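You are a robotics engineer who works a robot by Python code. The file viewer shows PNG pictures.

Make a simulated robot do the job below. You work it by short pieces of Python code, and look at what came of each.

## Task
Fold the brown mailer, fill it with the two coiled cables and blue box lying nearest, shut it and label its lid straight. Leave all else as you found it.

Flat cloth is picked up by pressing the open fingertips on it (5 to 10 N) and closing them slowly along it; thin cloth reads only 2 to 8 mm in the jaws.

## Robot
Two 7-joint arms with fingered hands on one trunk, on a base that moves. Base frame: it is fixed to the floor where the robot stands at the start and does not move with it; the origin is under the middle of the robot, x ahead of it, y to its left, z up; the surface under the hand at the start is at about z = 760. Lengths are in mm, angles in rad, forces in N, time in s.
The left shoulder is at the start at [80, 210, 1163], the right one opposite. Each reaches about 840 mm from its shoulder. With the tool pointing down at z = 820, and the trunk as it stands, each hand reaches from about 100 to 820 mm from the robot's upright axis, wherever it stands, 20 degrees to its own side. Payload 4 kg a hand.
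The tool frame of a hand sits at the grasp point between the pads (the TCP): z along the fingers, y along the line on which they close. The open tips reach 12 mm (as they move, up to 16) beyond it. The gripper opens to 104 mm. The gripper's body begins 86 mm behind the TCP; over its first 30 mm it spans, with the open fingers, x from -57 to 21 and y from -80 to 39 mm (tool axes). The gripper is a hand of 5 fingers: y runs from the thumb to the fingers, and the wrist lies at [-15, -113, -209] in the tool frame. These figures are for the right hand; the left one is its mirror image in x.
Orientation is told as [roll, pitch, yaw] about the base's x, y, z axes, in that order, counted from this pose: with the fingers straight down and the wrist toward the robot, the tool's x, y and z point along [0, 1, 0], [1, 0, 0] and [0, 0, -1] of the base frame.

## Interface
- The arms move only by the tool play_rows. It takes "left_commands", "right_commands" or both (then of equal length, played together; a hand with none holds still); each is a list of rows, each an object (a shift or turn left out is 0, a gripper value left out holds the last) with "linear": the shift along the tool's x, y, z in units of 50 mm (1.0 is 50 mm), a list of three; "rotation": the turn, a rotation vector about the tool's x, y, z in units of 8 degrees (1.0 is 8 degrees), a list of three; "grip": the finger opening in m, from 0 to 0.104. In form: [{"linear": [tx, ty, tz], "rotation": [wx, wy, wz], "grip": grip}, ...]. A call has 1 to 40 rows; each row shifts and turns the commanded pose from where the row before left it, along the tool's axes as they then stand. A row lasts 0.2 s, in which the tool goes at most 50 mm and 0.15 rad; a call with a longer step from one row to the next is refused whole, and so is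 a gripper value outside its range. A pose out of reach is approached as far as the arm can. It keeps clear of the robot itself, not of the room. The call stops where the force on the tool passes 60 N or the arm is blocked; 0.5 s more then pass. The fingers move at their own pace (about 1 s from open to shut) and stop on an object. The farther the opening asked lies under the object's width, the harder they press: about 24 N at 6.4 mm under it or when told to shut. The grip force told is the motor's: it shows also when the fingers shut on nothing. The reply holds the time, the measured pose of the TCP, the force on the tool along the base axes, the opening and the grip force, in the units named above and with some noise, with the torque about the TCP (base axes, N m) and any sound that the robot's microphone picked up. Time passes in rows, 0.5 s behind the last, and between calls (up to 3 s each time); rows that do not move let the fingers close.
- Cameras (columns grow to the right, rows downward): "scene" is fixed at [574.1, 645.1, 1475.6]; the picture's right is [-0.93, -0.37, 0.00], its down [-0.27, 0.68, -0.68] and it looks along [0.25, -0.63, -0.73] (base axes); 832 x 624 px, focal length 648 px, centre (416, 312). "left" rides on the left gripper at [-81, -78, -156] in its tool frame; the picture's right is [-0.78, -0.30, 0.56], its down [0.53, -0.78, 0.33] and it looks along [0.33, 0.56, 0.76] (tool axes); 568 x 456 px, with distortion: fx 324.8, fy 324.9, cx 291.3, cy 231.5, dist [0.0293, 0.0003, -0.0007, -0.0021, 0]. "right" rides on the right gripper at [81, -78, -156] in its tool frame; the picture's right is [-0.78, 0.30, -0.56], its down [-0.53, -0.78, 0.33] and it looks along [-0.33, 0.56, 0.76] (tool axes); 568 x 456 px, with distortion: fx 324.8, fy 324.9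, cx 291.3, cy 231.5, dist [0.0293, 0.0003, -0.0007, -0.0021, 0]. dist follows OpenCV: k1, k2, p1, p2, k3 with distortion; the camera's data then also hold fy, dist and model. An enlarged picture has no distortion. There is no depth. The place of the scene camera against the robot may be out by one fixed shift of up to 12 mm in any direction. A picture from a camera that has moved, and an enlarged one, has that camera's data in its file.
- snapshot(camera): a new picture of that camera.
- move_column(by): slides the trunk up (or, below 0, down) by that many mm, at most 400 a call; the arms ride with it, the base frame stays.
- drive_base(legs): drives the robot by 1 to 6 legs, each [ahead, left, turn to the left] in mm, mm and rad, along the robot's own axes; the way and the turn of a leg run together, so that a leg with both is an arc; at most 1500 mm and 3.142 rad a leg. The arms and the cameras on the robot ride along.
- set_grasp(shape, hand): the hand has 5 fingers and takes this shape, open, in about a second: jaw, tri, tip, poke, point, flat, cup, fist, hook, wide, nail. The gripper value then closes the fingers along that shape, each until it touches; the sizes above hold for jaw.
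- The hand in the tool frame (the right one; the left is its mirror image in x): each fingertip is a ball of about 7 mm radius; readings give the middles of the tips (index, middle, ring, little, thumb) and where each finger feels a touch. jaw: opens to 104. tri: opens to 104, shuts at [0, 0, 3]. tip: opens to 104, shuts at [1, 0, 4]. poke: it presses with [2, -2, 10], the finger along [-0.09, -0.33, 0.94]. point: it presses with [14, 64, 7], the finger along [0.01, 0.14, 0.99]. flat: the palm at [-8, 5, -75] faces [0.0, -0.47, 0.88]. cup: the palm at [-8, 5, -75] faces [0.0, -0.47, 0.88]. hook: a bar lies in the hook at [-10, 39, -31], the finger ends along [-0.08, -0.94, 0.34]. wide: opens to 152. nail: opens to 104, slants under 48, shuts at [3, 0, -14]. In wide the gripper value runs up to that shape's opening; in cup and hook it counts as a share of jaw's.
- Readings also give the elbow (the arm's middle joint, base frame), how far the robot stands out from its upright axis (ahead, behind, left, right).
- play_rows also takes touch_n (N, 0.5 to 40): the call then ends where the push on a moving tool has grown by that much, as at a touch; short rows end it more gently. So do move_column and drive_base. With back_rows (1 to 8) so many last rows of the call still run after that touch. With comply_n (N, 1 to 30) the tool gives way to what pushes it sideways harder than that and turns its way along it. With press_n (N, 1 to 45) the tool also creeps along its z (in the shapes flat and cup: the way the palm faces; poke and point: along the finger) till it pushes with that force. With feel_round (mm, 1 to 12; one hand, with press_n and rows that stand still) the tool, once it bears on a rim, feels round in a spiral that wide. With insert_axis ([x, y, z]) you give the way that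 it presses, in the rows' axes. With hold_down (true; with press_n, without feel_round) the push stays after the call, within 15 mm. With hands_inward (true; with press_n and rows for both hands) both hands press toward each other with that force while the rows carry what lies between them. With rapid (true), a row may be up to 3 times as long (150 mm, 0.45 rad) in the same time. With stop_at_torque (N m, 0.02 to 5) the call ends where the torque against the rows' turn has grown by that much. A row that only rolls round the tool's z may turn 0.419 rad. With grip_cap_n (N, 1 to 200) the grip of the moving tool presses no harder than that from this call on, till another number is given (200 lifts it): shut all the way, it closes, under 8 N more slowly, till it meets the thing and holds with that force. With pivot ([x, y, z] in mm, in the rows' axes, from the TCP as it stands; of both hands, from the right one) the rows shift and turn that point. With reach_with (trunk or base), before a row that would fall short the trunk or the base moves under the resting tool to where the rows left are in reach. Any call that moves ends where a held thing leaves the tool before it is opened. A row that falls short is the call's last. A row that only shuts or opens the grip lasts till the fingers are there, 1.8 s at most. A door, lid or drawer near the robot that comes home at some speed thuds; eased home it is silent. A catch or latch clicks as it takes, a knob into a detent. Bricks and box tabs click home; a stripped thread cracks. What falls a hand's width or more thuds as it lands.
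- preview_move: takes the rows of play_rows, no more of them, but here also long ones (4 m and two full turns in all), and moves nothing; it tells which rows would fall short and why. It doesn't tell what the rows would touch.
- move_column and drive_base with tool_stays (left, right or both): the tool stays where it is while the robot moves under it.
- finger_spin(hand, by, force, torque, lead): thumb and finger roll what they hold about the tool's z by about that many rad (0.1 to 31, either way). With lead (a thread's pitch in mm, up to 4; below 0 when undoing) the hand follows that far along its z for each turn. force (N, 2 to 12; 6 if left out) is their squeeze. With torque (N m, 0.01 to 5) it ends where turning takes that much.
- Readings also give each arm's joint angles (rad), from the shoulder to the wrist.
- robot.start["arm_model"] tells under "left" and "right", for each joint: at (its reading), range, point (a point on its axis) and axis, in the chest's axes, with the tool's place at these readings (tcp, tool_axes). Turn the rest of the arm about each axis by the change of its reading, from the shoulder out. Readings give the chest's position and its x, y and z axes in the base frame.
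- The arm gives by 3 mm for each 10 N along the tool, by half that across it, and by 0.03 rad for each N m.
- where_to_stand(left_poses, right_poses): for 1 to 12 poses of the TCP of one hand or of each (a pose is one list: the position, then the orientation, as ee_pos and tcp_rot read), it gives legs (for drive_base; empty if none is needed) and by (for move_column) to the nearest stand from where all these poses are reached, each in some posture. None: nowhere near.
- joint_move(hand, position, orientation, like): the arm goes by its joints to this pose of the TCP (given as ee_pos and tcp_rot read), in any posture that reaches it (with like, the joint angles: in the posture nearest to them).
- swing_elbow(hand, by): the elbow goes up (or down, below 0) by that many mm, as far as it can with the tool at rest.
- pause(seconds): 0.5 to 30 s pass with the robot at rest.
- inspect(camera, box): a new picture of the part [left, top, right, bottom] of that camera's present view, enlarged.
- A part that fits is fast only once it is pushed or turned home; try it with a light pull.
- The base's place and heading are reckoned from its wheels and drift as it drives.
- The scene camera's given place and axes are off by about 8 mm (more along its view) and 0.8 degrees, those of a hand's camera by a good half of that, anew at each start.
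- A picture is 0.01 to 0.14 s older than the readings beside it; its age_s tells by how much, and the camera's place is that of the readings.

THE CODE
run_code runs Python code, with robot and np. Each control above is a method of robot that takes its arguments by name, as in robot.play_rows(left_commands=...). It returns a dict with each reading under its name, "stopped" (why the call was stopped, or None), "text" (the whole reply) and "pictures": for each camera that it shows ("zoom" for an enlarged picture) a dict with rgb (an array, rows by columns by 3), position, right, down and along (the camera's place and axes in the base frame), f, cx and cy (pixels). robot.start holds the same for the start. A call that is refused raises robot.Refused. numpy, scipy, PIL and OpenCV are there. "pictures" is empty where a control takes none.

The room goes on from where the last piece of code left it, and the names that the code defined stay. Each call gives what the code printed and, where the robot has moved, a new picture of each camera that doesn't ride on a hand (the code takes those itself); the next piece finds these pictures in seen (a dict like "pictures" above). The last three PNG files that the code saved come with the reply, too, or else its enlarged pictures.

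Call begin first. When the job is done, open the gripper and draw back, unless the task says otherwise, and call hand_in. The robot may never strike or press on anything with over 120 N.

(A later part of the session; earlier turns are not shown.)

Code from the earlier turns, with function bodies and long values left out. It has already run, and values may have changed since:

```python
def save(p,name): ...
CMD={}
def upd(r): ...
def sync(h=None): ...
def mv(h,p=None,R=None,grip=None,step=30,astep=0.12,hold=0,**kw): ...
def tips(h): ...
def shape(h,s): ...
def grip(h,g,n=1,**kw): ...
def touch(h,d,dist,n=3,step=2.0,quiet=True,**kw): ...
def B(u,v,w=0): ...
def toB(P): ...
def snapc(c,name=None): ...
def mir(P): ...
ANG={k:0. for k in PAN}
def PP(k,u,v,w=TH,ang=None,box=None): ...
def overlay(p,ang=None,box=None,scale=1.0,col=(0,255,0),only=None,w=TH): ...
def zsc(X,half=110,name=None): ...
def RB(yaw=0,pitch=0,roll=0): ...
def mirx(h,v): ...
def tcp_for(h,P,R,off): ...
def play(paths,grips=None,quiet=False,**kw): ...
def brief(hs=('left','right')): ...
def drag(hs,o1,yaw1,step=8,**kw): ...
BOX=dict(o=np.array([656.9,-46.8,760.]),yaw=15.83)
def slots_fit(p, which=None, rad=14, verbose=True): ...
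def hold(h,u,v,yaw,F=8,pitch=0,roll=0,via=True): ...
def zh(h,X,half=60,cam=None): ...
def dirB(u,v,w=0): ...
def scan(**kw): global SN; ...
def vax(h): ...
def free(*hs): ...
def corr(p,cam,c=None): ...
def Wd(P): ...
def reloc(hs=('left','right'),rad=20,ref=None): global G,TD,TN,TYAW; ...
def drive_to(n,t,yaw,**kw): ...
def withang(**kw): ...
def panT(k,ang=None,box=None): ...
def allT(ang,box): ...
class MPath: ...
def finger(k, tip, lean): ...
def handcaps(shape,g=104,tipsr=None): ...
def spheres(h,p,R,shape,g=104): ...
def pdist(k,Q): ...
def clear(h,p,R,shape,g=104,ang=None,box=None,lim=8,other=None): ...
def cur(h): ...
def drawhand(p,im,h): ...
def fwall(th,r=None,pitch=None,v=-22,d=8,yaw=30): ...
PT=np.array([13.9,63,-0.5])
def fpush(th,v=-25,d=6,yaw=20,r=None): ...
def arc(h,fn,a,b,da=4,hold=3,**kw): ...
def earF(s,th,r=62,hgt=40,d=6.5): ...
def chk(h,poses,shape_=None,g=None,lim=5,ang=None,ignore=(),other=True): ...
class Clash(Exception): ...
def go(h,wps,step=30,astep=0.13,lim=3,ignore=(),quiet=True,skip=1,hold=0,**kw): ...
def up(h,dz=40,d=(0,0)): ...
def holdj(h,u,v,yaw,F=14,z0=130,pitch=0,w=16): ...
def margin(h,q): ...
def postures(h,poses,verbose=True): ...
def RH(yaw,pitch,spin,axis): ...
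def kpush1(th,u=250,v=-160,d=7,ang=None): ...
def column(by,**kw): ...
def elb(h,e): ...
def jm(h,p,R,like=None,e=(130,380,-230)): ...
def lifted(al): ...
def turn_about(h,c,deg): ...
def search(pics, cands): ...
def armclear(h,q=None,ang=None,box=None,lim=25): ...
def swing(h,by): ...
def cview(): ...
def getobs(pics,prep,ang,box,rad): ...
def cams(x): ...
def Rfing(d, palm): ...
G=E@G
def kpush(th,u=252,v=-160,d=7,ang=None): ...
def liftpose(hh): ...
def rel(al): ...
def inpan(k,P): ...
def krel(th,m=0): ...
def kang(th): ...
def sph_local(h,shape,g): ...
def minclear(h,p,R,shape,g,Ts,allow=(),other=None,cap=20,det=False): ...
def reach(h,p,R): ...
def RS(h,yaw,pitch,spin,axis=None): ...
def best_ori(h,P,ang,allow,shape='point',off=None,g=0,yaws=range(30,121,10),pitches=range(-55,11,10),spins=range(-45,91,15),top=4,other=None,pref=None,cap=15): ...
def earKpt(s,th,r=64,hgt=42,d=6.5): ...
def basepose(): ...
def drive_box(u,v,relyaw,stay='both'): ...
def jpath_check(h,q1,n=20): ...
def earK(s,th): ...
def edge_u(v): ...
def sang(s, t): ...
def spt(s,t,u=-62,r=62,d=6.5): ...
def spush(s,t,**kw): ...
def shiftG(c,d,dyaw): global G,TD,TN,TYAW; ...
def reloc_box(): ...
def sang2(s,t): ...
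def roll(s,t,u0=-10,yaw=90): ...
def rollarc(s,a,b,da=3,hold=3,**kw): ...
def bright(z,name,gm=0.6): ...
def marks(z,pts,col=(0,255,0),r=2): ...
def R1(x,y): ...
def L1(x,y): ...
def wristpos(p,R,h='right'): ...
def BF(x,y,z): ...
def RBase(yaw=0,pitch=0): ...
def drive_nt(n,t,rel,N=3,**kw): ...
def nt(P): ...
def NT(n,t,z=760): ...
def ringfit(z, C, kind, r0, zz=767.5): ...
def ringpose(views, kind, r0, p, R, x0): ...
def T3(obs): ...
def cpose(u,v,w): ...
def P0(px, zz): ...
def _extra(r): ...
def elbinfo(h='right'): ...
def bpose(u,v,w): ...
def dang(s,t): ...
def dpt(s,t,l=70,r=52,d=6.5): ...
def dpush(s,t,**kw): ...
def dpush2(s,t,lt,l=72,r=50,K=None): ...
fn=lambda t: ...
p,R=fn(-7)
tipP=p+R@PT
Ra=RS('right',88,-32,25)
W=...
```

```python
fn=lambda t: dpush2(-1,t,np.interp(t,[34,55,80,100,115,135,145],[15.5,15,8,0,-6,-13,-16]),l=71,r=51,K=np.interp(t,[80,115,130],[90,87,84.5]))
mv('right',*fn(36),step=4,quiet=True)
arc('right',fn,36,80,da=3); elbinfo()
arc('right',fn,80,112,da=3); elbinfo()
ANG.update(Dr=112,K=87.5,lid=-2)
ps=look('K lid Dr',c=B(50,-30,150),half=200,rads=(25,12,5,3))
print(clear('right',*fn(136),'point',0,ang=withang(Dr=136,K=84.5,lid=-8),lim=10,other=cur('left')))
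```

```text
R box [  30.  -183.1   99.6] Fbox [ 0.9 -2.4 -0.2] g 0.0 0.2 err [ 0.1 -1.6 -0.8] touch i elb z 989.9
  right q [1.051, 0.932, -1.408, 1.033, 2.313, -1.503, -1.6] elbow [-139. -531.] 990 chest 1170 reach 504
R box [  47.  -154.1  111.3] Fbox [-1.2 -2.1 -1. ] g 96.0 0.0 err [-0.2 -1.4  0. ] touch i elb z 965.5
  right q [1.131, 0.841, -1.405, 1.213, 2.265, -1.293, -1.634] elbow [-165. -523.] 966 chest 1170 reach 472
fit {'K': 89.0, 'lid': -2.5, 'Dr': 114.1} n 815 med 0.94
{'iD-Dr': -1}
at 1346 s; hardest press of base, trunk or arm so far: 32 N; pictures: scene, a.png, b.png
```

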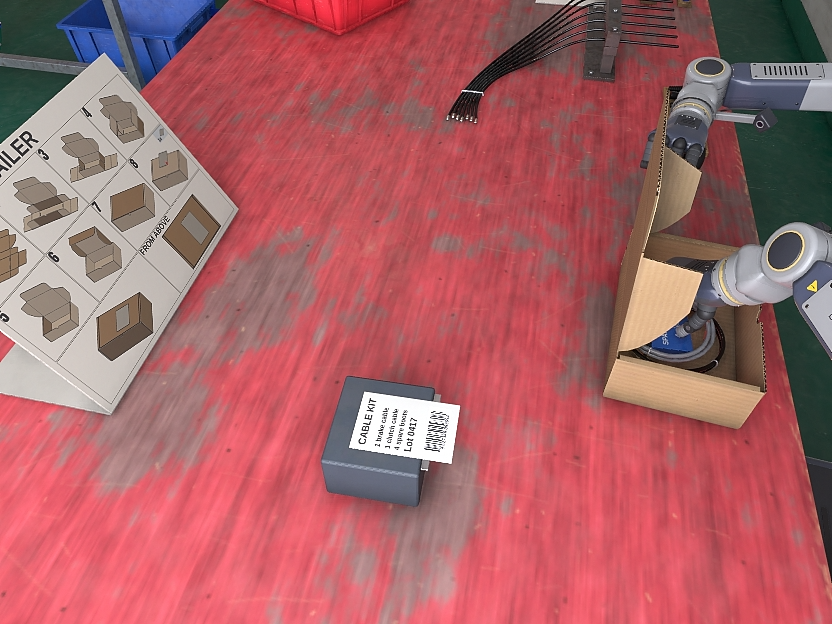

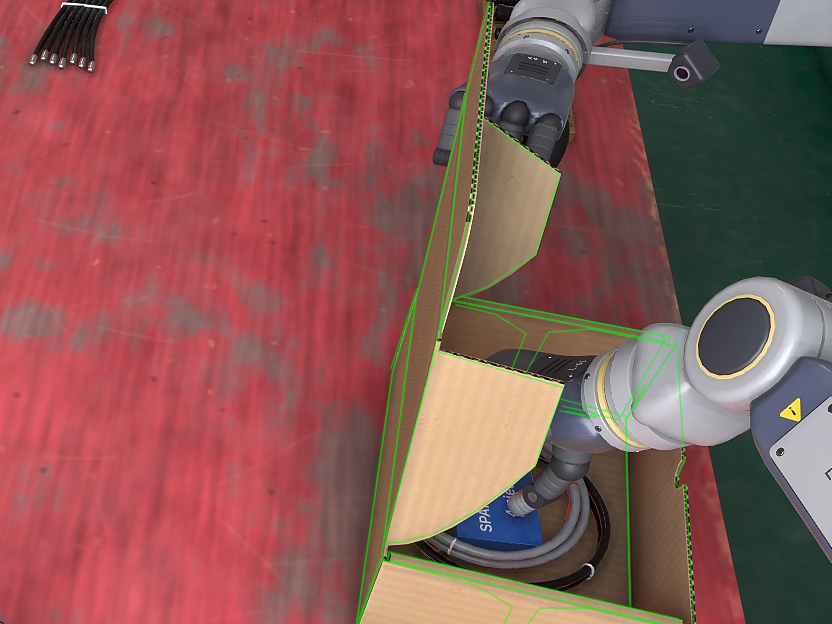

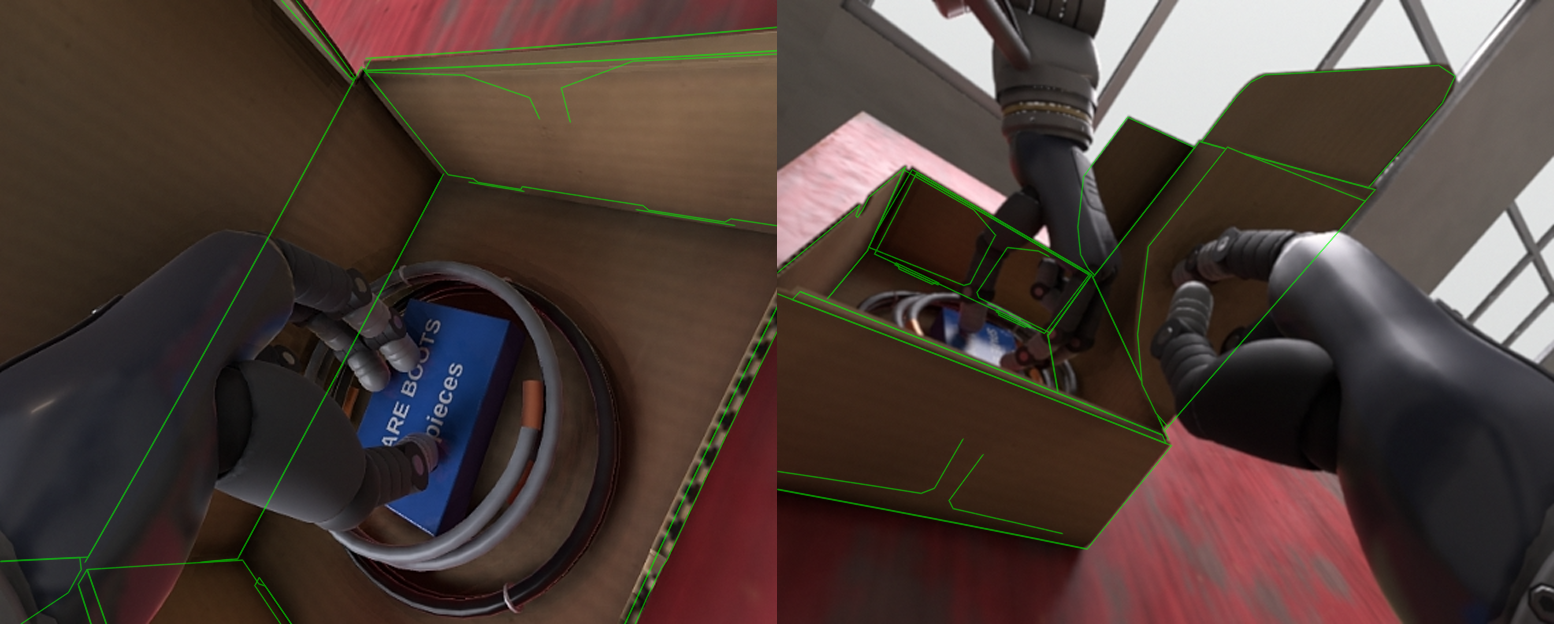

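```python
fn=lambda t: dpush2(-1,t,np.interp(t,[90,112,135],[-3,-5,-11]),l=71,r=51,K=np.interp(t,[112,130],[87.3,84.8]))
arc('right',fn,112,134,da=3,hold=4); elbinfo()
ANG.update(Dr=133,K=85,lid=-5)
ps=look('K lid Dr',c=B(50,-30,150),half=200,rads=(20,10,5,3),save_=False)
arc('right',fn,134,90,da=4,quiet=True)
mv('right',CMD['right'][0]+dirB(-10,-40,0),step=10,quiet=True)
upd(robot.pause(seconds=3))
ANG.update(Dr=96,lid=2)
ps=look('K lid Dl Dr',c=B(50,0,150),half=200,rads=(20,10,5,3))
```

```text
R box [  57.  -135.2  114.1] Fbox [-1.5 -3.2 -0.5] g 0.1 0.2 err [ 0.3 -1.5  1.3] touch i elb z 942.5
  right q [1.286, 0.723, -1.484, 1.422, 2.155, -1.019, -1.543] elbow [-203. -505.] 942 chest 1170 reach 430
fit {'K': 82.7, 'lid': -1.4, 'Dr': 132.3} n 706 med 1.0
fit {'K': 84.8, 'lid': 0.6, 'Dl': 102.7, 'Dr': 96.9} n 906 med 0.54
at 1356 s; hardest press of base, trunk or arm so far: 32 N; pictures: scene, a.png, b.png
```

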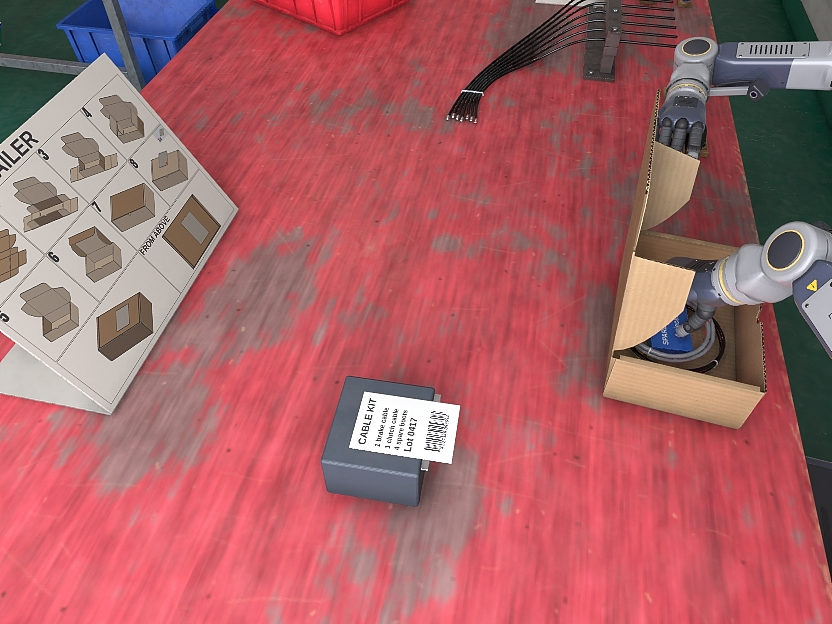

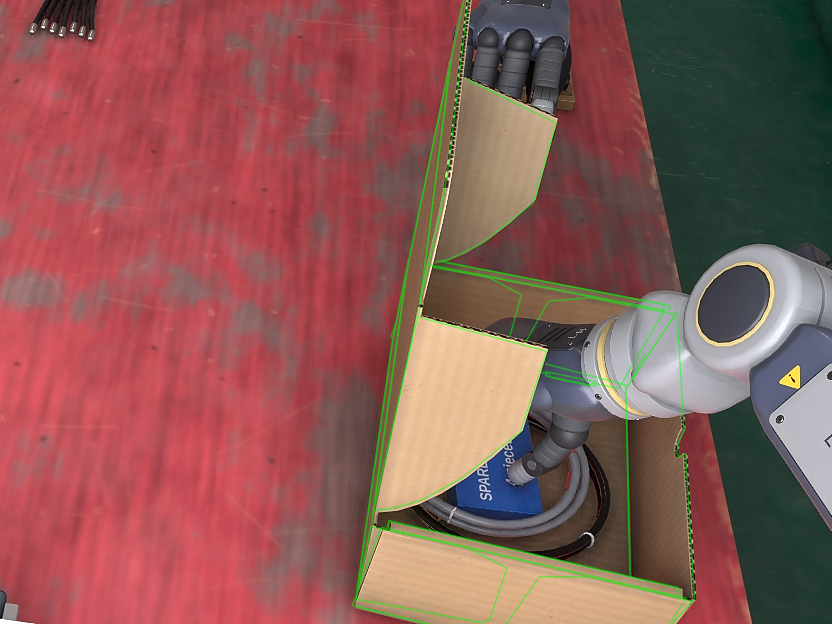

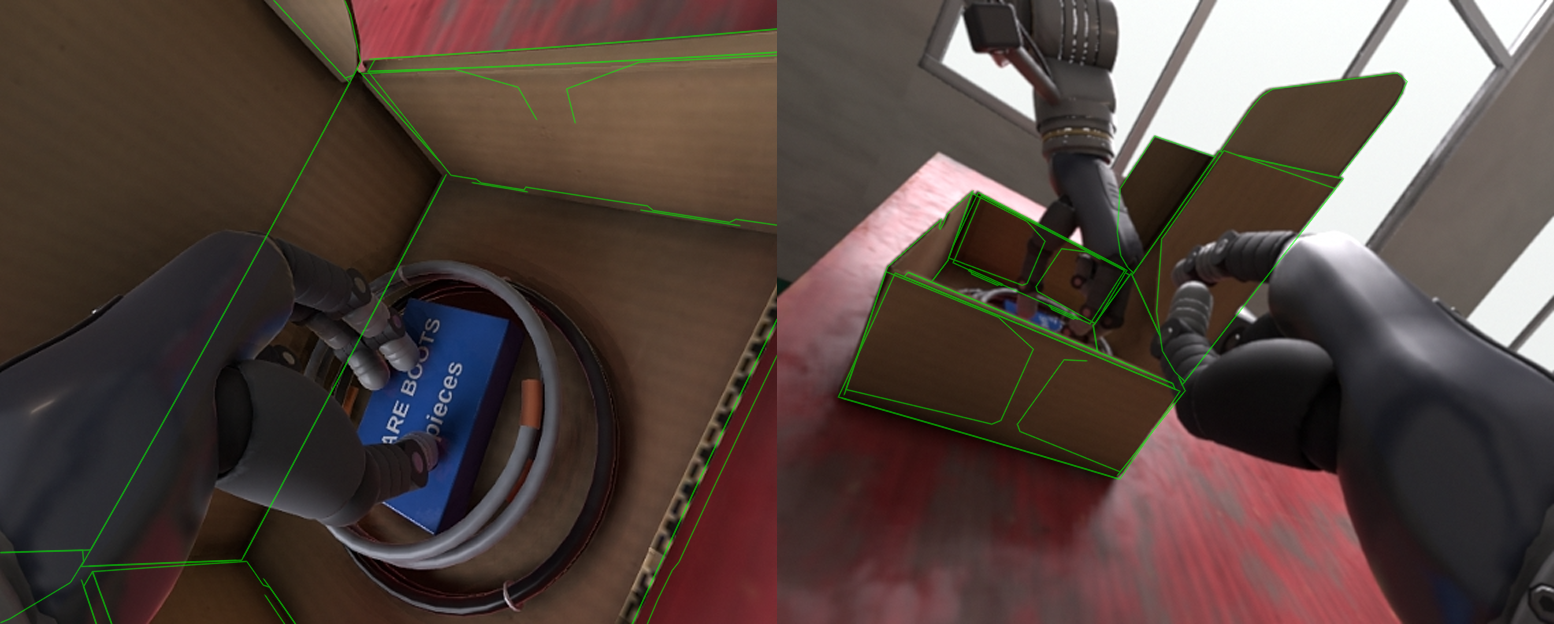

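```python
sync('left'); mv('left',CMD['left'][0]+dirB(0,0,15),step=8,quiet=True); free('left')
go('left',[(B(5,5,110),None),(B(-50,60,130),RB(-45,0))],step=18); elbinfo('left')
Rh=RB(-90,-12)
go('left',[(B(-60,180,135),RB(-80,-12))],step=18); elbinfo('left')
shape('left','jaw'); grip('left',64,quiet=True)
tipoff=np.array([11,39,3.5])
Ph=B(0,126,89)-Rh@tipoff
print(toB(Ph),[clear('left',Ph,Rh,'jaw',64,ang=withang(K=89,lid=a_),lim=6) for a_ in (0,30,60,80,90)])
def lang(al): 
    K=np.interp(al,[-5,8],[84.8,89.5]); return withang(K=K,lid=90+al-K)
def lpt(al,l=130,v=-85): a=lang(al); return PP('lid',162+l,v,-6.5,a),a,'lid'
for al in (-8,15,40,65,88):
    P,a,k=lpt(al); print(al,toB(P).round(),best_ori('right',P,a,[('iD',k)],yaws=range(50,121,10),pitches=range(-70,1,10),spins=range(-45,91,15),top=3,pref=np.array([90,-35,15])))
```

```text
left q [0.866, 1.192, -1.695, 2.131, 0.864, -1.1, 0.534] elbow [ -5. 326.] 1065 chest 1173 reach 260
  left q [1.382, 1.213, -1.677, 1.864, 1.934, -1.087, -1.096] elbow [-133.  389.] 1069 chest 1172 reach 327
[-11.   164.88  84.31] [{'mD-Sl': 0, 'iD-Sl': 0, 'mD-Pl': 0, 'iD-Pl': 0, 'lP-Dl': 1, 'lM-Dl': 2, 'mD-Il': 2, 'iD-Il': 2, 'rD-Sl': 4, 'rD-Pl': 4, 'rD-Il': 6}, {'lP-Dl': -8, 'lM-Dl': -7, 'lP-lid': 0, 'mD-Sl': 0, 'iD-Sl': 0, 'mD-Pl': 0, 'iD-Pl': 0, 'lM-lid': 1, 'rP-Dl': 1, 'rM-Dl': 2, 'mD-Il': 2, 'iD-Il': 2, 'rD-Sl': 4, 'rD-Pl': 4, 'rD-Il': 6}, {'rM-lid': -2, 'rM-Dl': -2, 'mD-Sl': 0, 'iD-Sl': 0, 'mD-Pl': 0, 'iD-Pl': 0, 'mP-lid': 2, 'mP-Dl': 2, 'iP-Dl': 2, 'mD-Il': 2, 'iD-Il': 2, 'iP-lid': 3, 'mM-lid': 3, 'iM-Dl': 3, 'rD-Dl': 3, 'mM-Dl': 3, 'iM-lid': 4, 'rP-lid': 4, 'rD-lid': 4, 'rP-Dl': 4, 'rD-Sl': 4, 'rD-Pl': 4, 'mD-Dl': 5, 'rD-Il': 6}, {'iD-lid': 0, 'mD-lid': 0, 'iD-Dl': 0, 'mD-Dl': 0, 'mD-Sl': 0, 'iD-Sl': 0, 'mD-Pl': 0, 'iD-Pl': 0, 'rD-lid':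 1, 'rD-Dl': 1, 'iM-lid': 2, 'iM-Dl': 2, 'mD-Il': 2, 'iD-Il': 2, 'mM-lid': 4, 'mM-Dl': 4, 'rD-Sl': 4, 'rD-Pl': 4, 'rD-Il': 6}, {'mD-Sl': 0, 'iD-Sl': 0, 'mD-Pl': 0, 'iD-Pl': 0, 'iD-lid': 2, 'iD-Dl': 2, 'mD-Il': 2, 'iD-Il': 2, 'mD-lid': 3, 'mD-Dl': 3, 'rD-Sl': 4, 'rD-Pl': 4, 'rD-Il': 6}]
-8 [117. -85. 207.] [(-0.3, 110, -20, 15, 'iM-lid'), (-0.5, 110, -10, 0, 'iM-lid'), (-1.3, 100, -40, 15, 'iM-lid')]
15 [ 58. -85. 208.] [(7.3, 120, -20, -15, 'iM-lid'), (7.8, 120, -10, -45, 'iM-lid'), (7.4, 120, -10, -30, 'iM-lid')]
40 [  7. -85. 185.] [(11.4, 120, -10, -45, 'iM-lid'), (11.5, 120, 0, -45, 'iM-lid'), (11.0, 120, -10, -30, 'iM-lid')]
65 [-30. -85. 142.] [(15.0, 120, 0, -45, ''), (13.1, 120, 0, -30, 'iM-lid'), (12.8, 120, 0, -15, 'iM-lid')]
88 [-45. -85.  93.] [(12.0, 90, 0, 15, 'iM-lid'), (12.1, 90, 0, 30, 'iM-lid'), (12.1, 100, 0, 15, 'iM-lid')]
at 1363 s; hardest press of base, trunk or arm so far: 32 N; pictures: scene
```

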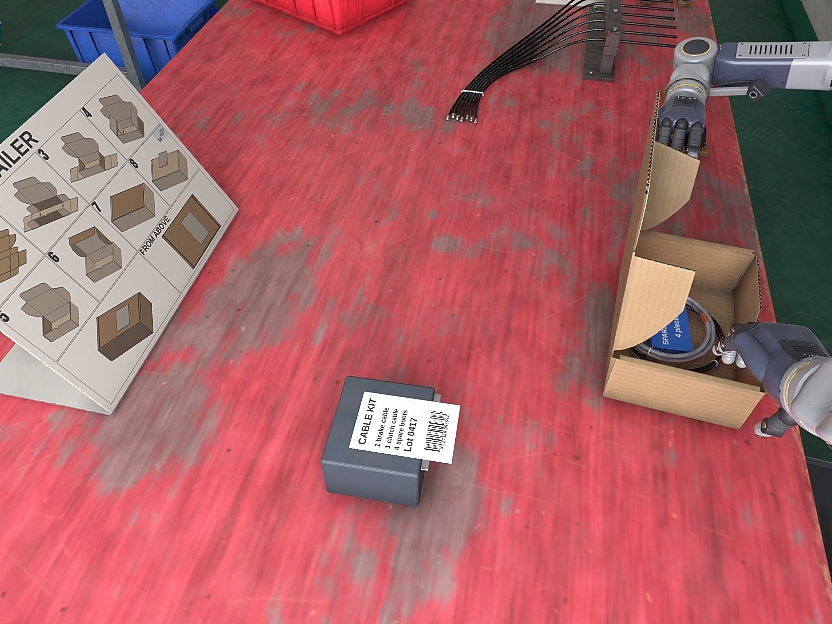

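```python
for pit in (-20,-28,-35):
    Rh=RB(-90,pit); tipoff=np.array([0,39,3.5]); Ph=B(10,126,89)-Rh@tipoff
    w={}
    for a_ in range(0,91,10):
        for k,v in clear('left',Ph,Rh,'tri',64,ang=withang(K=89,lid=a_),lim=6).items():
            if k.endswith(('lid','Dl','T')): w[k]=min(w.get(k,(9,)),(v,a_))
    print(pit,w)
def lpush(al,l=130,v=-92):
    P,a,k=lpt(al,l,v); R=RS('right',np.interp(al,[-8,20,90],[102,105,85]),np.interp(al,[-8,30,90],[-35,-28,-12]),np.interp(al,[-8,30,90],[15,0,10]))
    return tcp_for('right',P,R,PT),R
for al in (-12,-5,10,25,45,65,80,90):
    p,R=lpush(al); print(al,round(reach('right',p,R)),clear('right',p,R,'point',0,ang=lang(max(al,-5)),lim=6))
```

```text
-20 {'mM-lid': (2, 70), 'mM-Dl': (2, 70), 'mD-Dl': (0, 80), 'iP-lid': (6, 60), 'iP-Dl': (6, 60), 'iM-Dl': (3, 70), 'mD-lid': (1, 80), 'iM-lid': (3, 70), 'iD-lid': (1, 80), 'iD-Dl': (1, 80)}
-28 {'mD-Dl': (1, 80), 'iD-Dl': (1, 80), 'mD-lid': (1, 80), 'mM-lid': (5, 70), 'iM-lid': (5, 70), 'mM-Dl': (5, 70), 'iM-Dl': (5, 70), 'iD-lid': (2, 80)}
-35 {'mD-Dl': (1, 80), 'iD-Dl': (1, 80), 'mD-lid': (1, 80), 'iD-lid': (2, 80)}
-12 580 {}
-5 567 {'iM-lid': -1, 'iD-lid': -1, 'iM-Dr': 1, 'iD-Dr': 5, 'iP-lid': 6, 'iP-Dr': 6}
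10 538 {'iD-lid': -1, 'iM-lid': 2, 'iM-Dr': 5}
25 509 {'iD-lid': -1, 'iM-lid': 4}
45 449 {'iD-lid': -1, 'iM-lid': 5}
65 398 {'iD-lid': -1}
80 372 {'iD-lid': -1}
90 360 {'iD-lid': -1}
at 1363 s; hardest press of base, trunk or arm so far: 32 N; pictures: none, as the robot has not moved
```

```python
shape('left','tri'); grip('left',64,quiet=True)
Rh=RB(-90,-22); Ph=B(5,125.5,89)-Rh@tipoff
go('left',[(Ph+dirB(-20,15,35),Rh),(Ph+dirB(0,0,10),Rh)],step=12,hold=3); elbinfo('left')
tp=np.array([toB(t) for t in tips('left')[:2]]); print(tp.round(1))
mv('left',CMD['left'][0]+dirB(0,125.5-tp[:,1].mean(),0),hold=2,quiet=True)
touch('left',[0,0,-1],16,n=2,step=1.2)
play({'left':[CMD['left']]*14},press_n=18,hold_down=True,insert_axis=vax('left'))
print(np.array([toB(t) for t in tips('left')[:2]]).round(1))
p,R=lpush(-11)
go('right',[(p+dirB(-70,-110,0),R)],step=20); elbinfo()
go('right',[(p+dirB(0,-50,0),R),(p,R)],step=12,hold=2); elbinfo()
ps=look('x y yaw K lid',c=B(50,0,150),half=200)
```

```text
left q [1.1, 1.049, -1.583, 1.389, 2.091, -1.251, -1.499] elbow [-71. 342.] 1022 chest 1171 reach 438
[[ -2.7 126.9  98.1]
 [ 13.9 126.4  98.1]]
  STOP: stopped in row 12 (left hand): the force on the tool changed by as much as was asked; the 
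L box [  6.2 161.   72.9] Fbox [-0.4 -0.9 15.3] g 63.8 0.1 err [0. 0. 0.] touch im elb z 1007.0
[[ -2.9 123.9  85.3]
 [ 15.6 124.   85.2]]
  right q [0.848, 1.215, -1.316, 0.679, 2.36, -1.826, -1.566] elbow [ -69. -541.] 1058 chest 1170 reach 554
  right q [0.501, 1.255, -1.285, 0.459, 2.405, -1.686, -1.553] elbow [   2. -480.] 1072 chest 1171 reach 577
fit {'x': 460.7, 'y': -56.2, 'yaw': 4.6, 'K': 85.1, 'lid': 0.2} n 1164 med 0.58
at 1379 s; hardest press of base, trunk or arm so far: 32 N; pictures: scene, a.png, b.png
```

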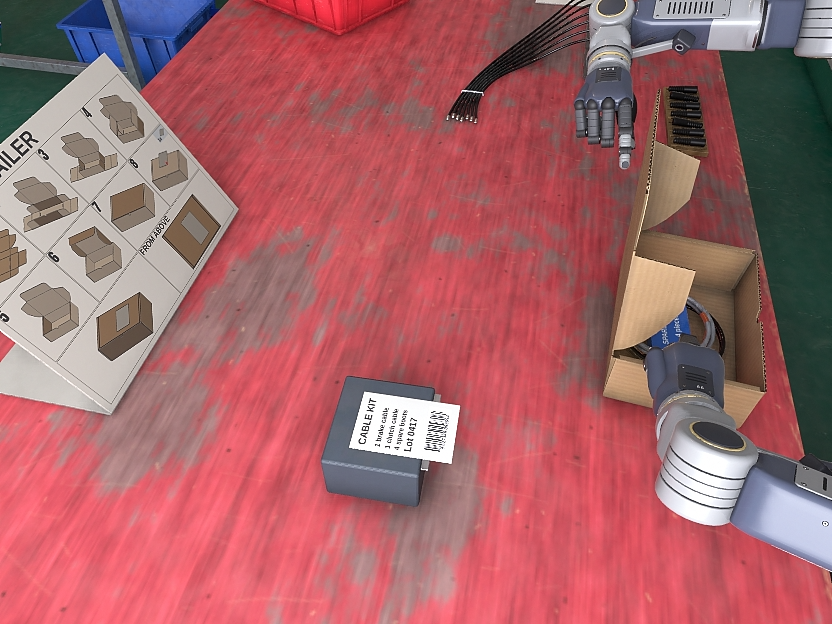

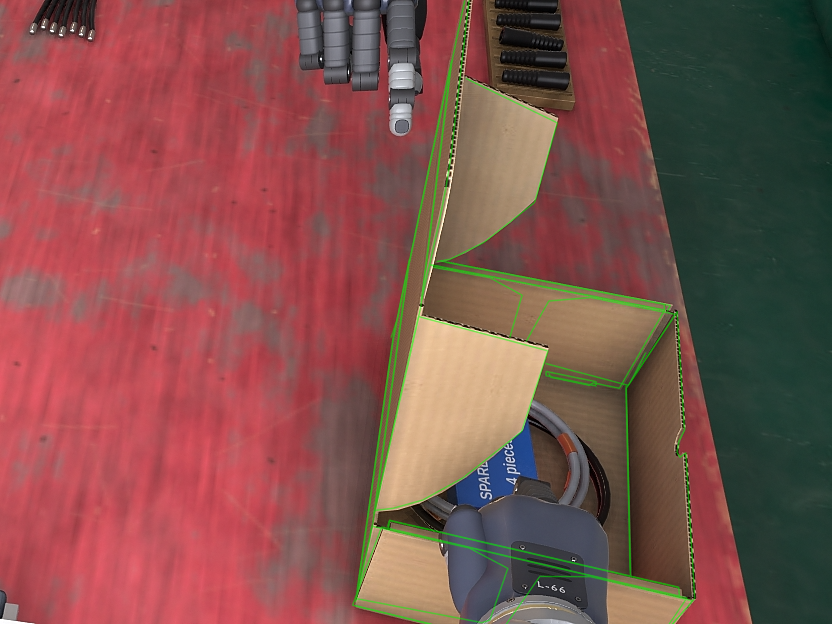

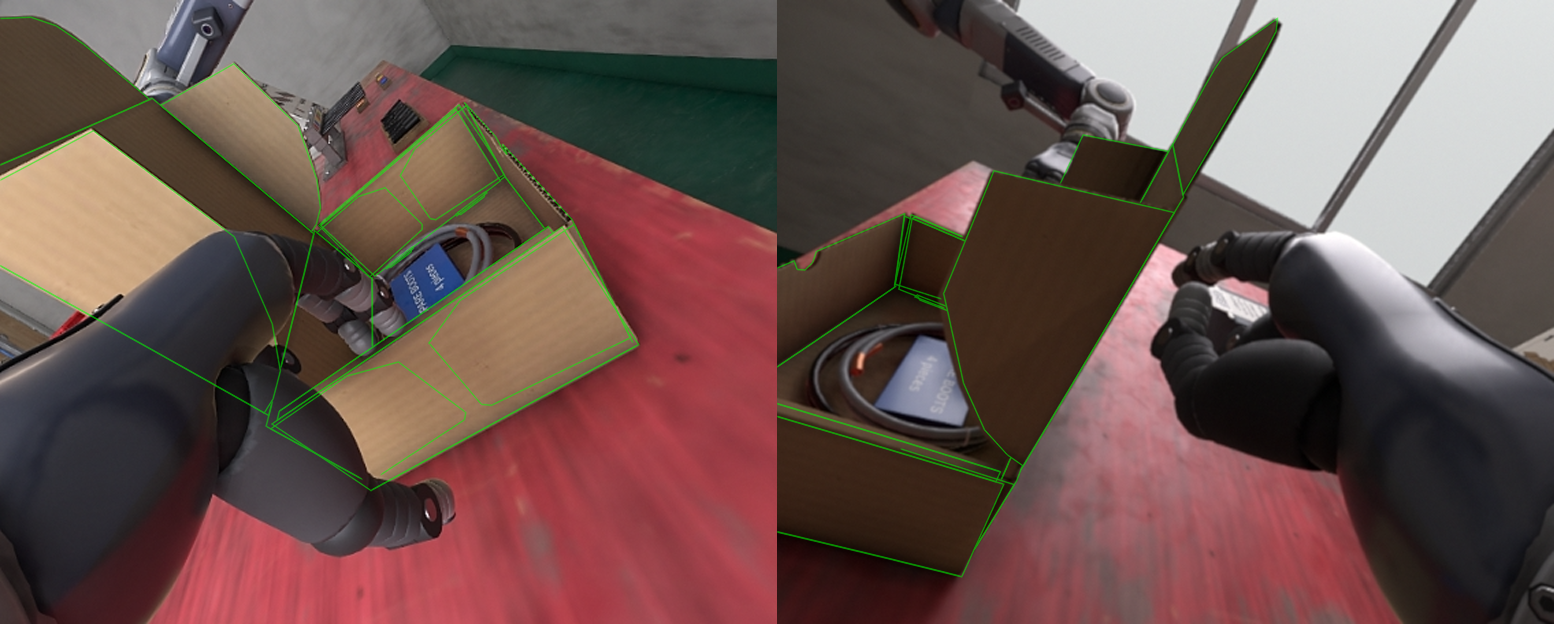

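```python
arc('right',lpush,-11,20,da=2); 
arc('right',lpush,20,40,da=2); elbinfo(); brief(['left'])
ANG.update(lang(40))
ps=look('x y yaw K lid Dl Dr',c=B(20,0,110),half=170)
```

```text
R box [  72.2 -144.   173. ] Fbox [ 0.7  0.  -0.2] g 0.1 0.0 err [ 1.3 -1.4  0.4] touch i elb z 1058.8
R box [  29.2 -147.3  157.9] Fbox [ 1.1 -0.6  0.4] g 0.1 0.1 err [ 1.2 -0.9  0.7] touch i elb z 1046.5
  right q [0.953, 1.169, -1.438, 1.267, 2.243, -1.438, -1.484] elbow [-104. -551.] 1046 chest 1169 reach 463
L box [  7.2 162.6  48.6] Fbox [-0.6 -0.2  0.2] g 62.4 0.1 err [  0.7   1.3 -24.3] touch - elb z 1000.8
fit {'x': 456.0, 'y': -54.6, 'yaw': 5.9, 'K': 90.0, 'lid': 38.3, 'Dl': 101.0, 'Dr': 92.0} n 286 med 1.13
at 1386 s; hardest press of base, trunk or arm so far: 32 N; pictures: scene, a.png, b.png
```

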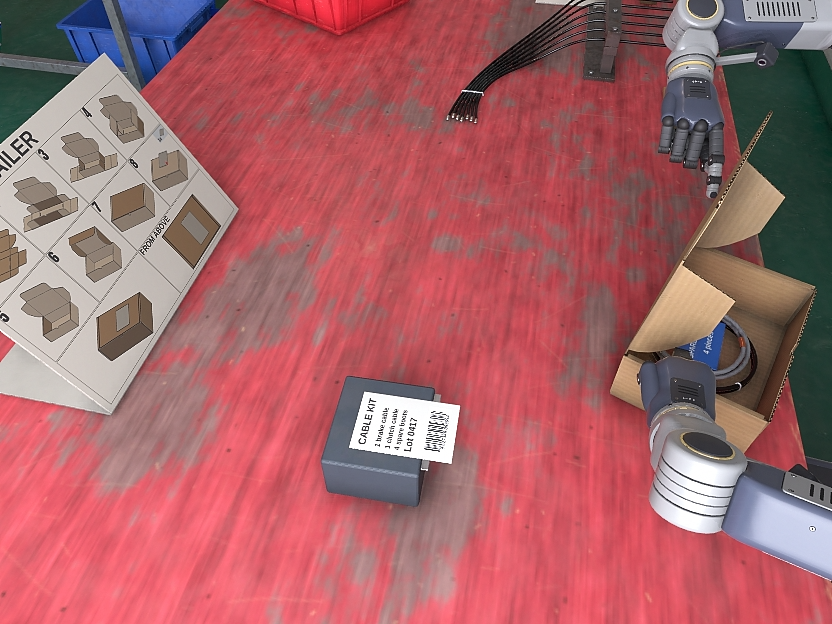

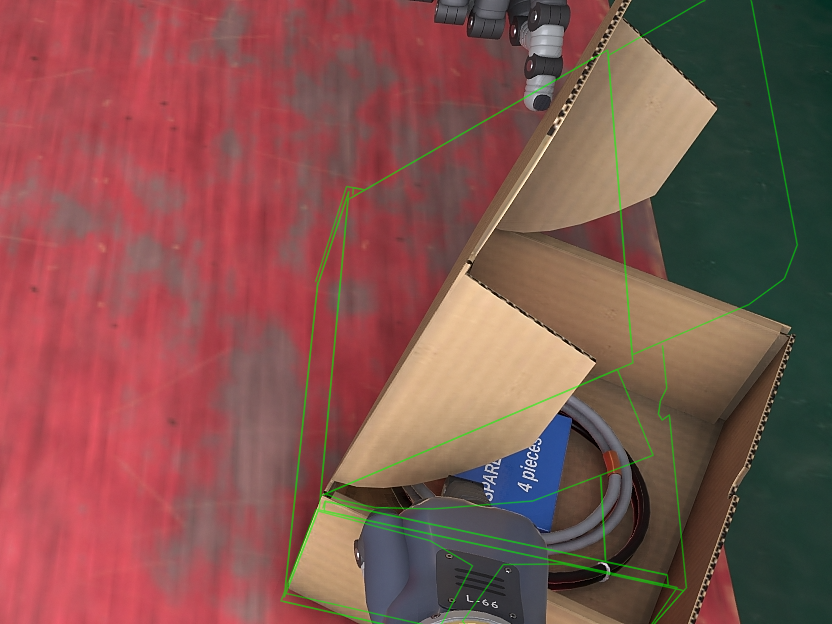

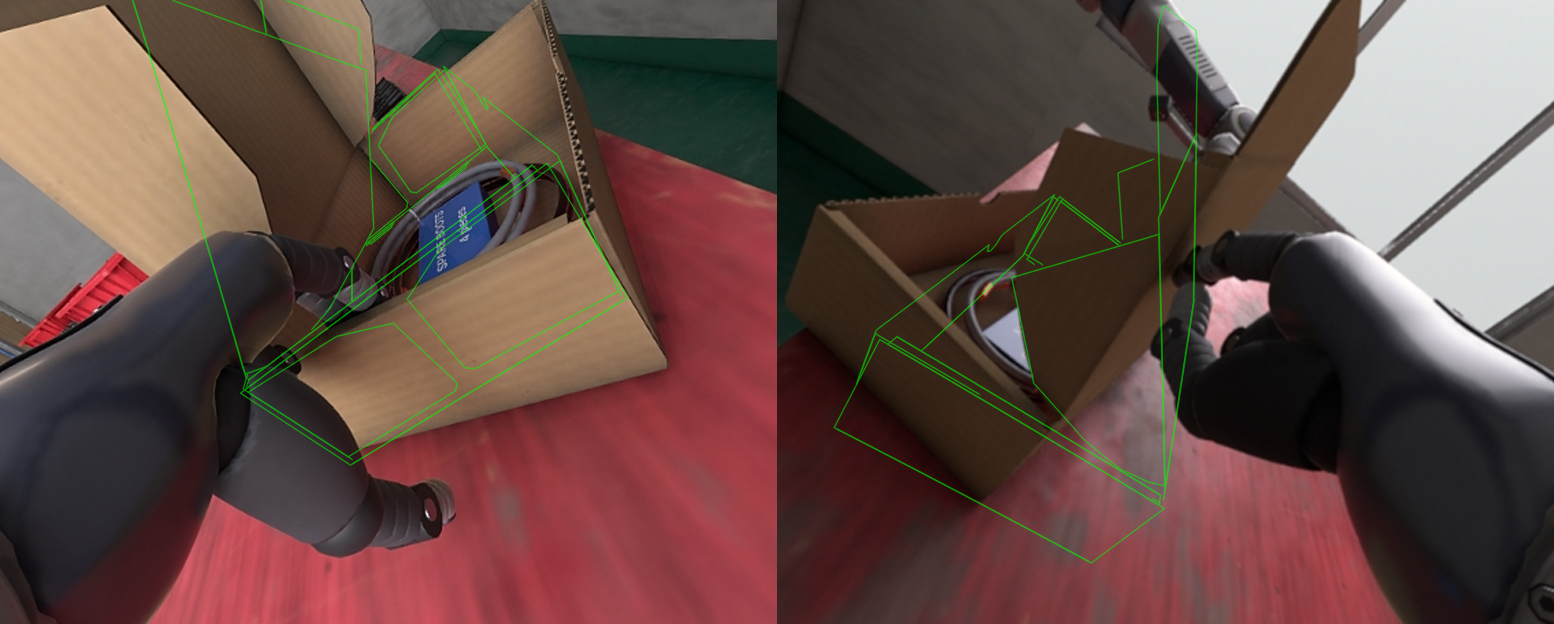

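```python
ps=[zsc(B(-30,0,90),half=190),snapc('left'),snapc('right')]
o0=np.array([460.7,-56.2,760]); cands=[]
for dx in range(-70,-9,10):
    for dy in range(-20,31,10):
        for yw in range(-24,-5,3):
            for lt in (0,10):
                cands.append((withang(K=87,lid=lt,Dl=102,Dr=96),dict(o=o0+[dx,dy,0],yaw=yw,pitch=0.,roll=0.)))
search(ps,cands); print(BOX,ANG['lid'])
ps=look('x y yaw K lid',c=B(0,0,90),half=190,rads=(20,10,5,3))
print([round(edge_u(v),1) for v in (128,0,-128)],[toB(t).round() for t in tips('left')[[0,1,4]]],toB(tips('right')[0]))
```

```text
{'o': array([410.7, -36.2, 760. ]), 'yaw': -12, 'pitch': 0.0, 'roll': 0.0} 10
fit {'x': 416.8, 'y': -37.0, 'yaw': -12.0, 'K': 88.7, 'lid': 8.0} n 1163 med 0.63
[np.float64(-170.2), np.float64(-118.9), np.float64(-67.7)] [array([  9., 110.,  60.]), array([ 26., 115.,  61.]), array([ -3., 183.,  31.])] [ 81.28 -96.35 185.41]
at 1386 s; hardest press of base, trunk or arm so far: 32 N; pictures: a.png, b.png
```

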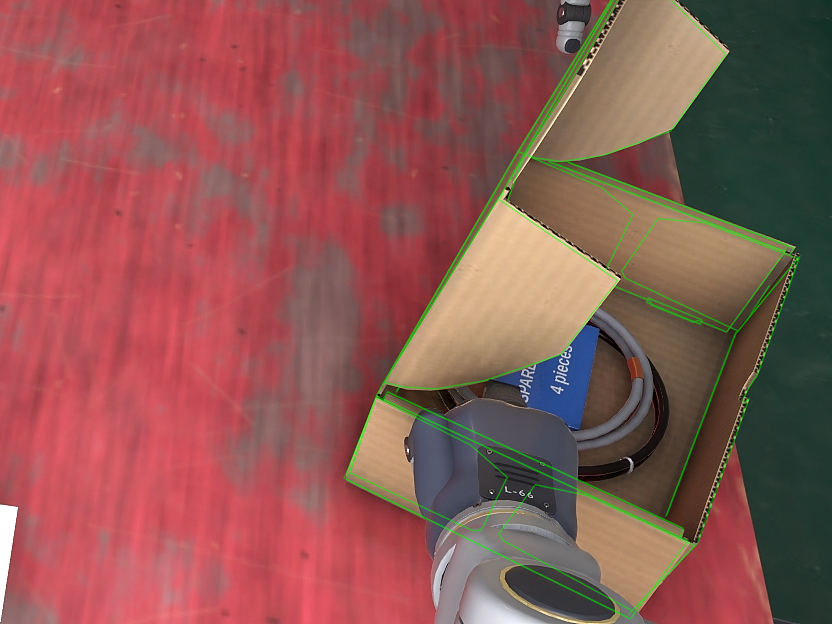

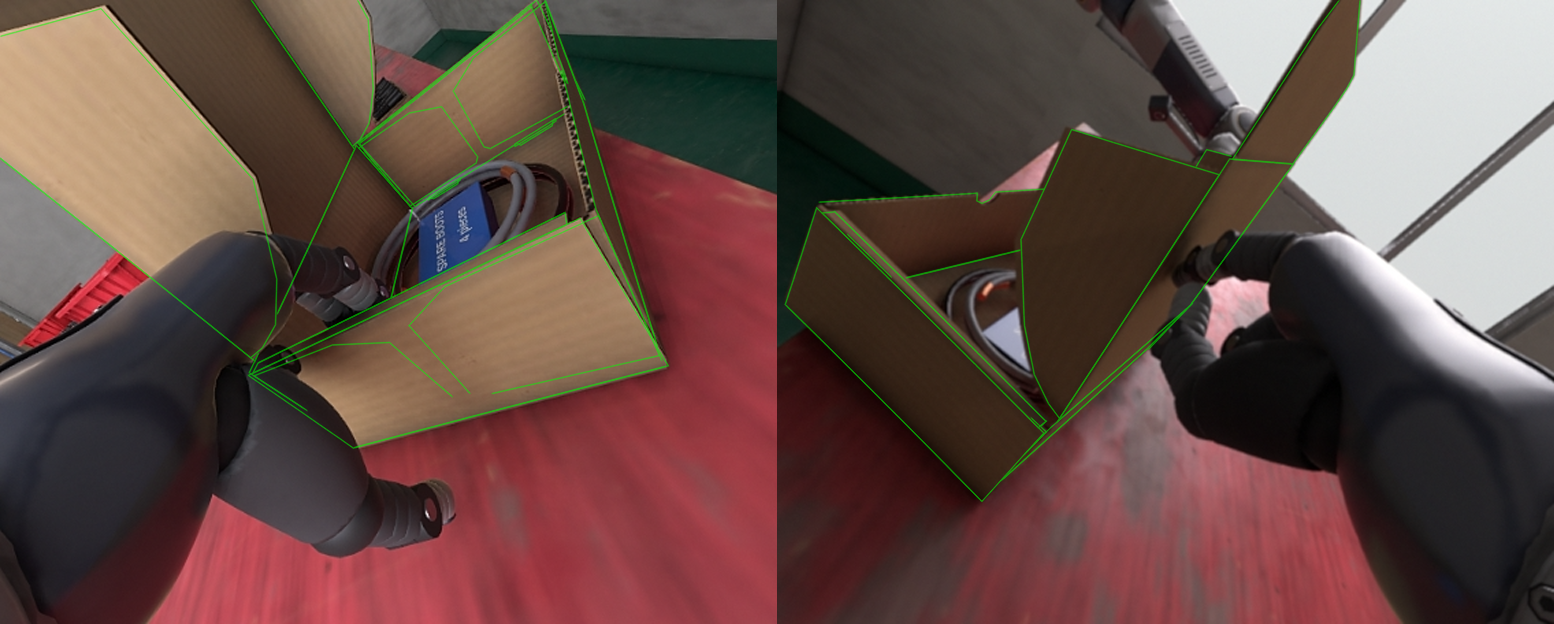

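```python
sync()
mv('right',CMD['right'][0]+dirB(35,0,0),step=8,quiet=True)
ANG.update(K=86,lid=2)
mv('left',CMD['left'][0]+dirB(-15,-3,45),step=8,quiet=True)
mv('left',CMD['left'][0]+dirB(-60,70,30),step=15,quiet=True); elbinfo('left')
ps=look('x y yaw K lid',c=B(0,0,90),half=190,save_=False)
Rq=RS('right',60,-20,0)
go('right',[(CMD['right'][0]+dirB(0,-110,0),None),(tcp_for('right',B(-60,-210,130),Rq,PT),Rq)],step=20); elbinfo()
go('right',[(tcp_for('right',B(-125,-130,90),Rq,PT),Rq),(tcp_for('right',B(-104,-108,48),Rq,PT),Rq)],step=15,hold=1); elbinfo()
print(clear('right',tcp_for('right',B(-95,-108,48),Rq,PT),Rq,'point',0,lim=12))
save(snapc('right'),'a.png')
```

```text
left q [1.381, 1.103, -1.562, 1.489, 2.135, -1.464, -1.545] elbow [-136.  375.] 1034 chest 1170 reach 419
fit {'x': 416.9, 'y': -38.9, 'yaw': -12.2, 'K': 89.7, 'lid': 0.8} n 1245 med 0.74
Traceback (most recent call last):
  File "code206", line 8, in <module>
    go('right',[(CMD['right'][0]+dirB(0,-110,0),None),(tcp_for('right',B(-60,-210,130),Rq,PT),Rq)],step=20); elbinfo()
    ~~^^^^^^^^^^^^^^^^^^^^^^^^^^^^^^^^^^^^^^^^^^^^^^^^^^^^^^^^^^^^^^^^^^^^^^^^^^^^^^^^^^^^^^^^^^^^^^^^^^^^^
  File "code43", line 15, in go
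    if not t.startswith('every row is in reach'): raise Clash(t)
                                                  ^^^^^^^^^^^^^^
Clash: right hand would fall short: row 16, 17, 18 (row 16: joint 1, 5 at its end (1 is at the shoulder); short by 9.0 mm and 0.035 rad; another posture of the arm reaches the last pose; with reach_with the robot looks for a place from which the rows are in reach)
right fingertips at the last pose, as now bent (base frame): [[314.0, -232.0, 890.0], [274.0, -311.0, 920.0], [282.0, -325.0, 925.0], [290.0, -334.0, 929.0], [284.0, -258.0, 905.0]]
at 1391 s; hardest press of base, trunk or arm so far: 32 N; pictures: scene, 1579_zoom.png
```

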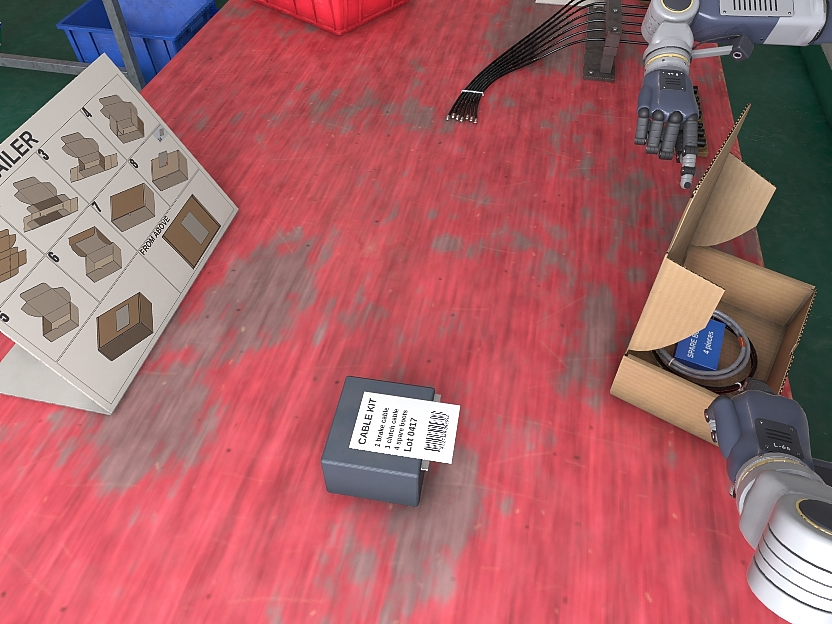

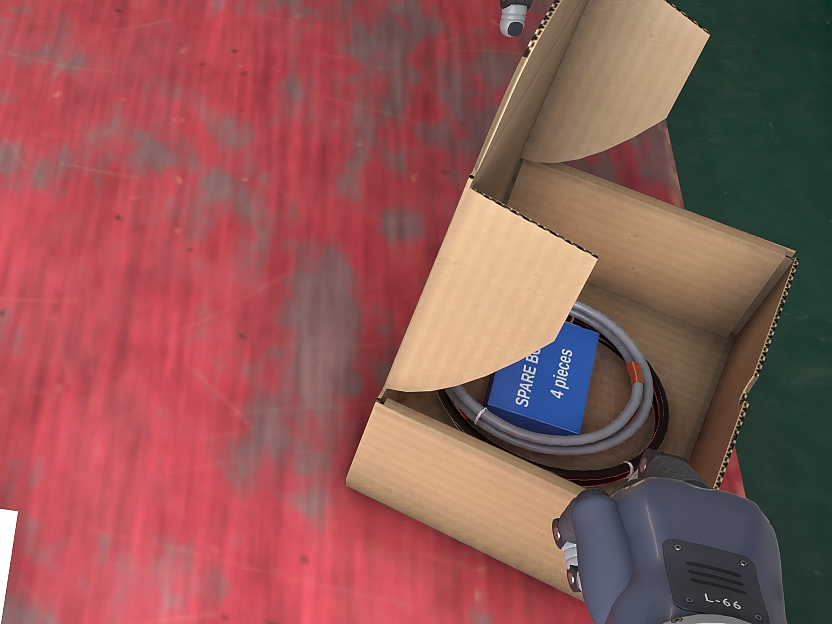

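```python
import inspect as _i
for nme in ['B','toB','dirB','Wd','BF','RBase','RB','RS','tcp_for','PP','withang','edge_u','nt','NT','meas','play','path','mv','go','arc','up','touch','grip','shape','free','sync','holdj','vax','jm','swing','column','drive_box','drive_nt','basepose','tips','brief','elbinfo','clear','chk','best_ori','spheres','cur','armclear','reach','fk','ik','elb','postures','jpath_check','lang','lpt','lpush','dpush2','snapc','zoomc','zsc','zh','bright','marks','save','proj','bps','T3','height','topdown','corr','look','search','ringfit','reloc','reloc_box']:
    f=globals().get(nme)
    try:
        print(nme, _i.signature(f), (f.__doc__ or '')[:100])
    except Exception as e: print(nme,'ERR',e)
print(BOX,ANG,G,PT)
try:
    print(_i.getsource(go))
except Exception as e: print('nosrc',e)
p=robot.snapshot(camera='scene')
from PIL import Image
Image.fromarray(p['pictures']['scene']['rgb']).save('s.png')
```

```text
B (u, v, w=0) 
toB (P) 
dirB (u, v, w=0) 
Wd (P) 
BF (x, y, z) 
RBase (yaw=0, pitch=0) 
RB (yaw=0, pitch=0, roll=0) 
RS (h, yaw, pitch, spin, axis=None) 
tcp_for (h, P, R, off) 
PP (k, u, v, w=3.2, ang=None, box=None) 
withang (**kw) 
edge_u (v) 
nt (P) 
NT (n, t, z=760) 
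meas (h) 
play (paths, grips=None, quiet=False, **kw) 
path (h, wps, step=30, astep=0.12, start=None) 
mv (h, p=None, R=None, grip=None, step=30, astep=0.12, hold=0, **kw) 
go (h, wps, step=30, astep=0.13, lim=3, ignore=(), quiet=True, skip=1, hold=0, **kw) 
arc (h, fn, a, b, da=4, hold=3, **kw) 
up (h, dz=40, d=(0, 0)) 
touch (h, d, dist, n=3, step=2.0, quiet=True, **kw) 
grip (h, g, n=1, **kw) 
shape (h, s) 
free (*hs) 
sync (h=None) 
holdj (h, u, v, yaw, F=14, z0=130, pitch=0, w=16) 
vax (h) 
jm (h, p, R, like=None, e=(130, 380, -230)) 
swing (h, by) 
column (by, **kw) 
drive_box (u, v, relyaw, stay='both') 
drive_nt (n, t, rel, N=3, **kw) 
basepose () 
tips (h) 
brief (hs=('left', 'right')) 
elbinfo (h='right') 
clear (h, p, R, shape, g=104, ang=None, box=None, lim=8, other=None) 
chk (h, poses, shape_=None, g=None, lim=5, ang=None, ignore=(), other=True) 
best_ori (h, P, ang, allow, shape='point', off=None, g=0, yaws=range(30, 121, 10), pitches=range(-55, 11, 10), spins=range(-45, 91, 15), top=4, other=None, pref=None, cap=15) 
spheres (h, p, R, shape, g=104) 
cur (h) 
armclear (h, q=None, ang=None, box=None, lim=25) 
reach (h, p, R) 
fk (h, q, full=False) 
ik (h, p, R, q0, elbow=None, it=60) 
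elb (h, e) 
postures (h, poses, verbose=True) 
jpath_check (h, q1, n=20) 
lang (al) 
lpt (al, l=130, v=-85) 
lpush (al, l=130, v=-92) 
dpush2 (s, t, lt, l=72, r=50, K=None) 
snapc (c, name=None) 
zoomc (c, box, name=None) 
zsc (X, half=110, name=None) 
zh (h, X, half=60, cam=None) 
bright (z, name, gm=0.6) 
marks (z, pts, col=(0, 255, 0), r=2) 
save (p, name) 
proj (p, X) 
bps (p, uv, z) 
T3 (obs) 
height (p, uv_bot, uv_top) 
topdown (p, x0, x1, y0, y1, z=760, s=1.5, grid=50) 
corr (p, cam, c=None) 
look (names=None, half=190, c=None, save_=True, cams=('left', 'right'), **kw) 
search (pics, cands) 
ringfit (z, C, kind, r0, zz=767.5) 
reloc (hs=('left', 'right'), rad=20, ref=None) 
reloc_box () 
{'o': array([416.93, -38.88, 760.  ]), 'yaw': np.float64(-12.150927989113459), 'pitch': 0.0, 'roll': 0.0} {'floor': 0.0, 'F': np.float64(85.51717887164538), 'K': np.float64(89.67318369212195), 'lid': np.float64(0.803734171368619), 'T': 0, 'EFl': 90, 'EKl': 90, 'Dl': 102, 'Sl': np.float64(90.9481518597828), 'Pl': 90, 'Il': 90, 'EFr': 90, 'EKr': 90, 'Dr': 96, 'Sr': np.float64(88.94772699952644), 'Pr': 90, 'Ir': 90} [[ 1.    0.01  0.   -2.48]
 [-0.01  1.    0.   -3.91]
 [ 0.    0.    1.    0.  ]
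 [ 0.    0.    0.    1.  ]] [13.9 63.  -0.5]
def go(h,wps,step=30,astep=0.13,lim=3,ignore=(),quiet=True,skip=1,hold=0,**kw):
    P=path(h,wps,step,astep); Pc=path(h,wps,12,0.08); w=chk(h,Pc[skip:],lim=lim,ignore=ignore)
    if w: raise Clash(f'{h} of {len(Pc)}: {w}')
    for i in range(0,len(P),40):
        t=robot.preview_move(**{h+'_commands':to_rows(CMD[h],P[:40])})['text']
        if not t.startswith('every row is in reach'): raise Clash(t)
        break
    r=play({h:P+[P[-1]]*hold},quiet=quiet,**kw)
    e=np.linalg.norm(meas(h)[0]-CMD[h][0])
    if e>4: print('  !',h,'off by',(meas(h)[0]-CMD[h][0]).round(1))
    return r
at 1391 s; hardest press of base, trunk or arm so far: 32 N; pictures: s.png
```

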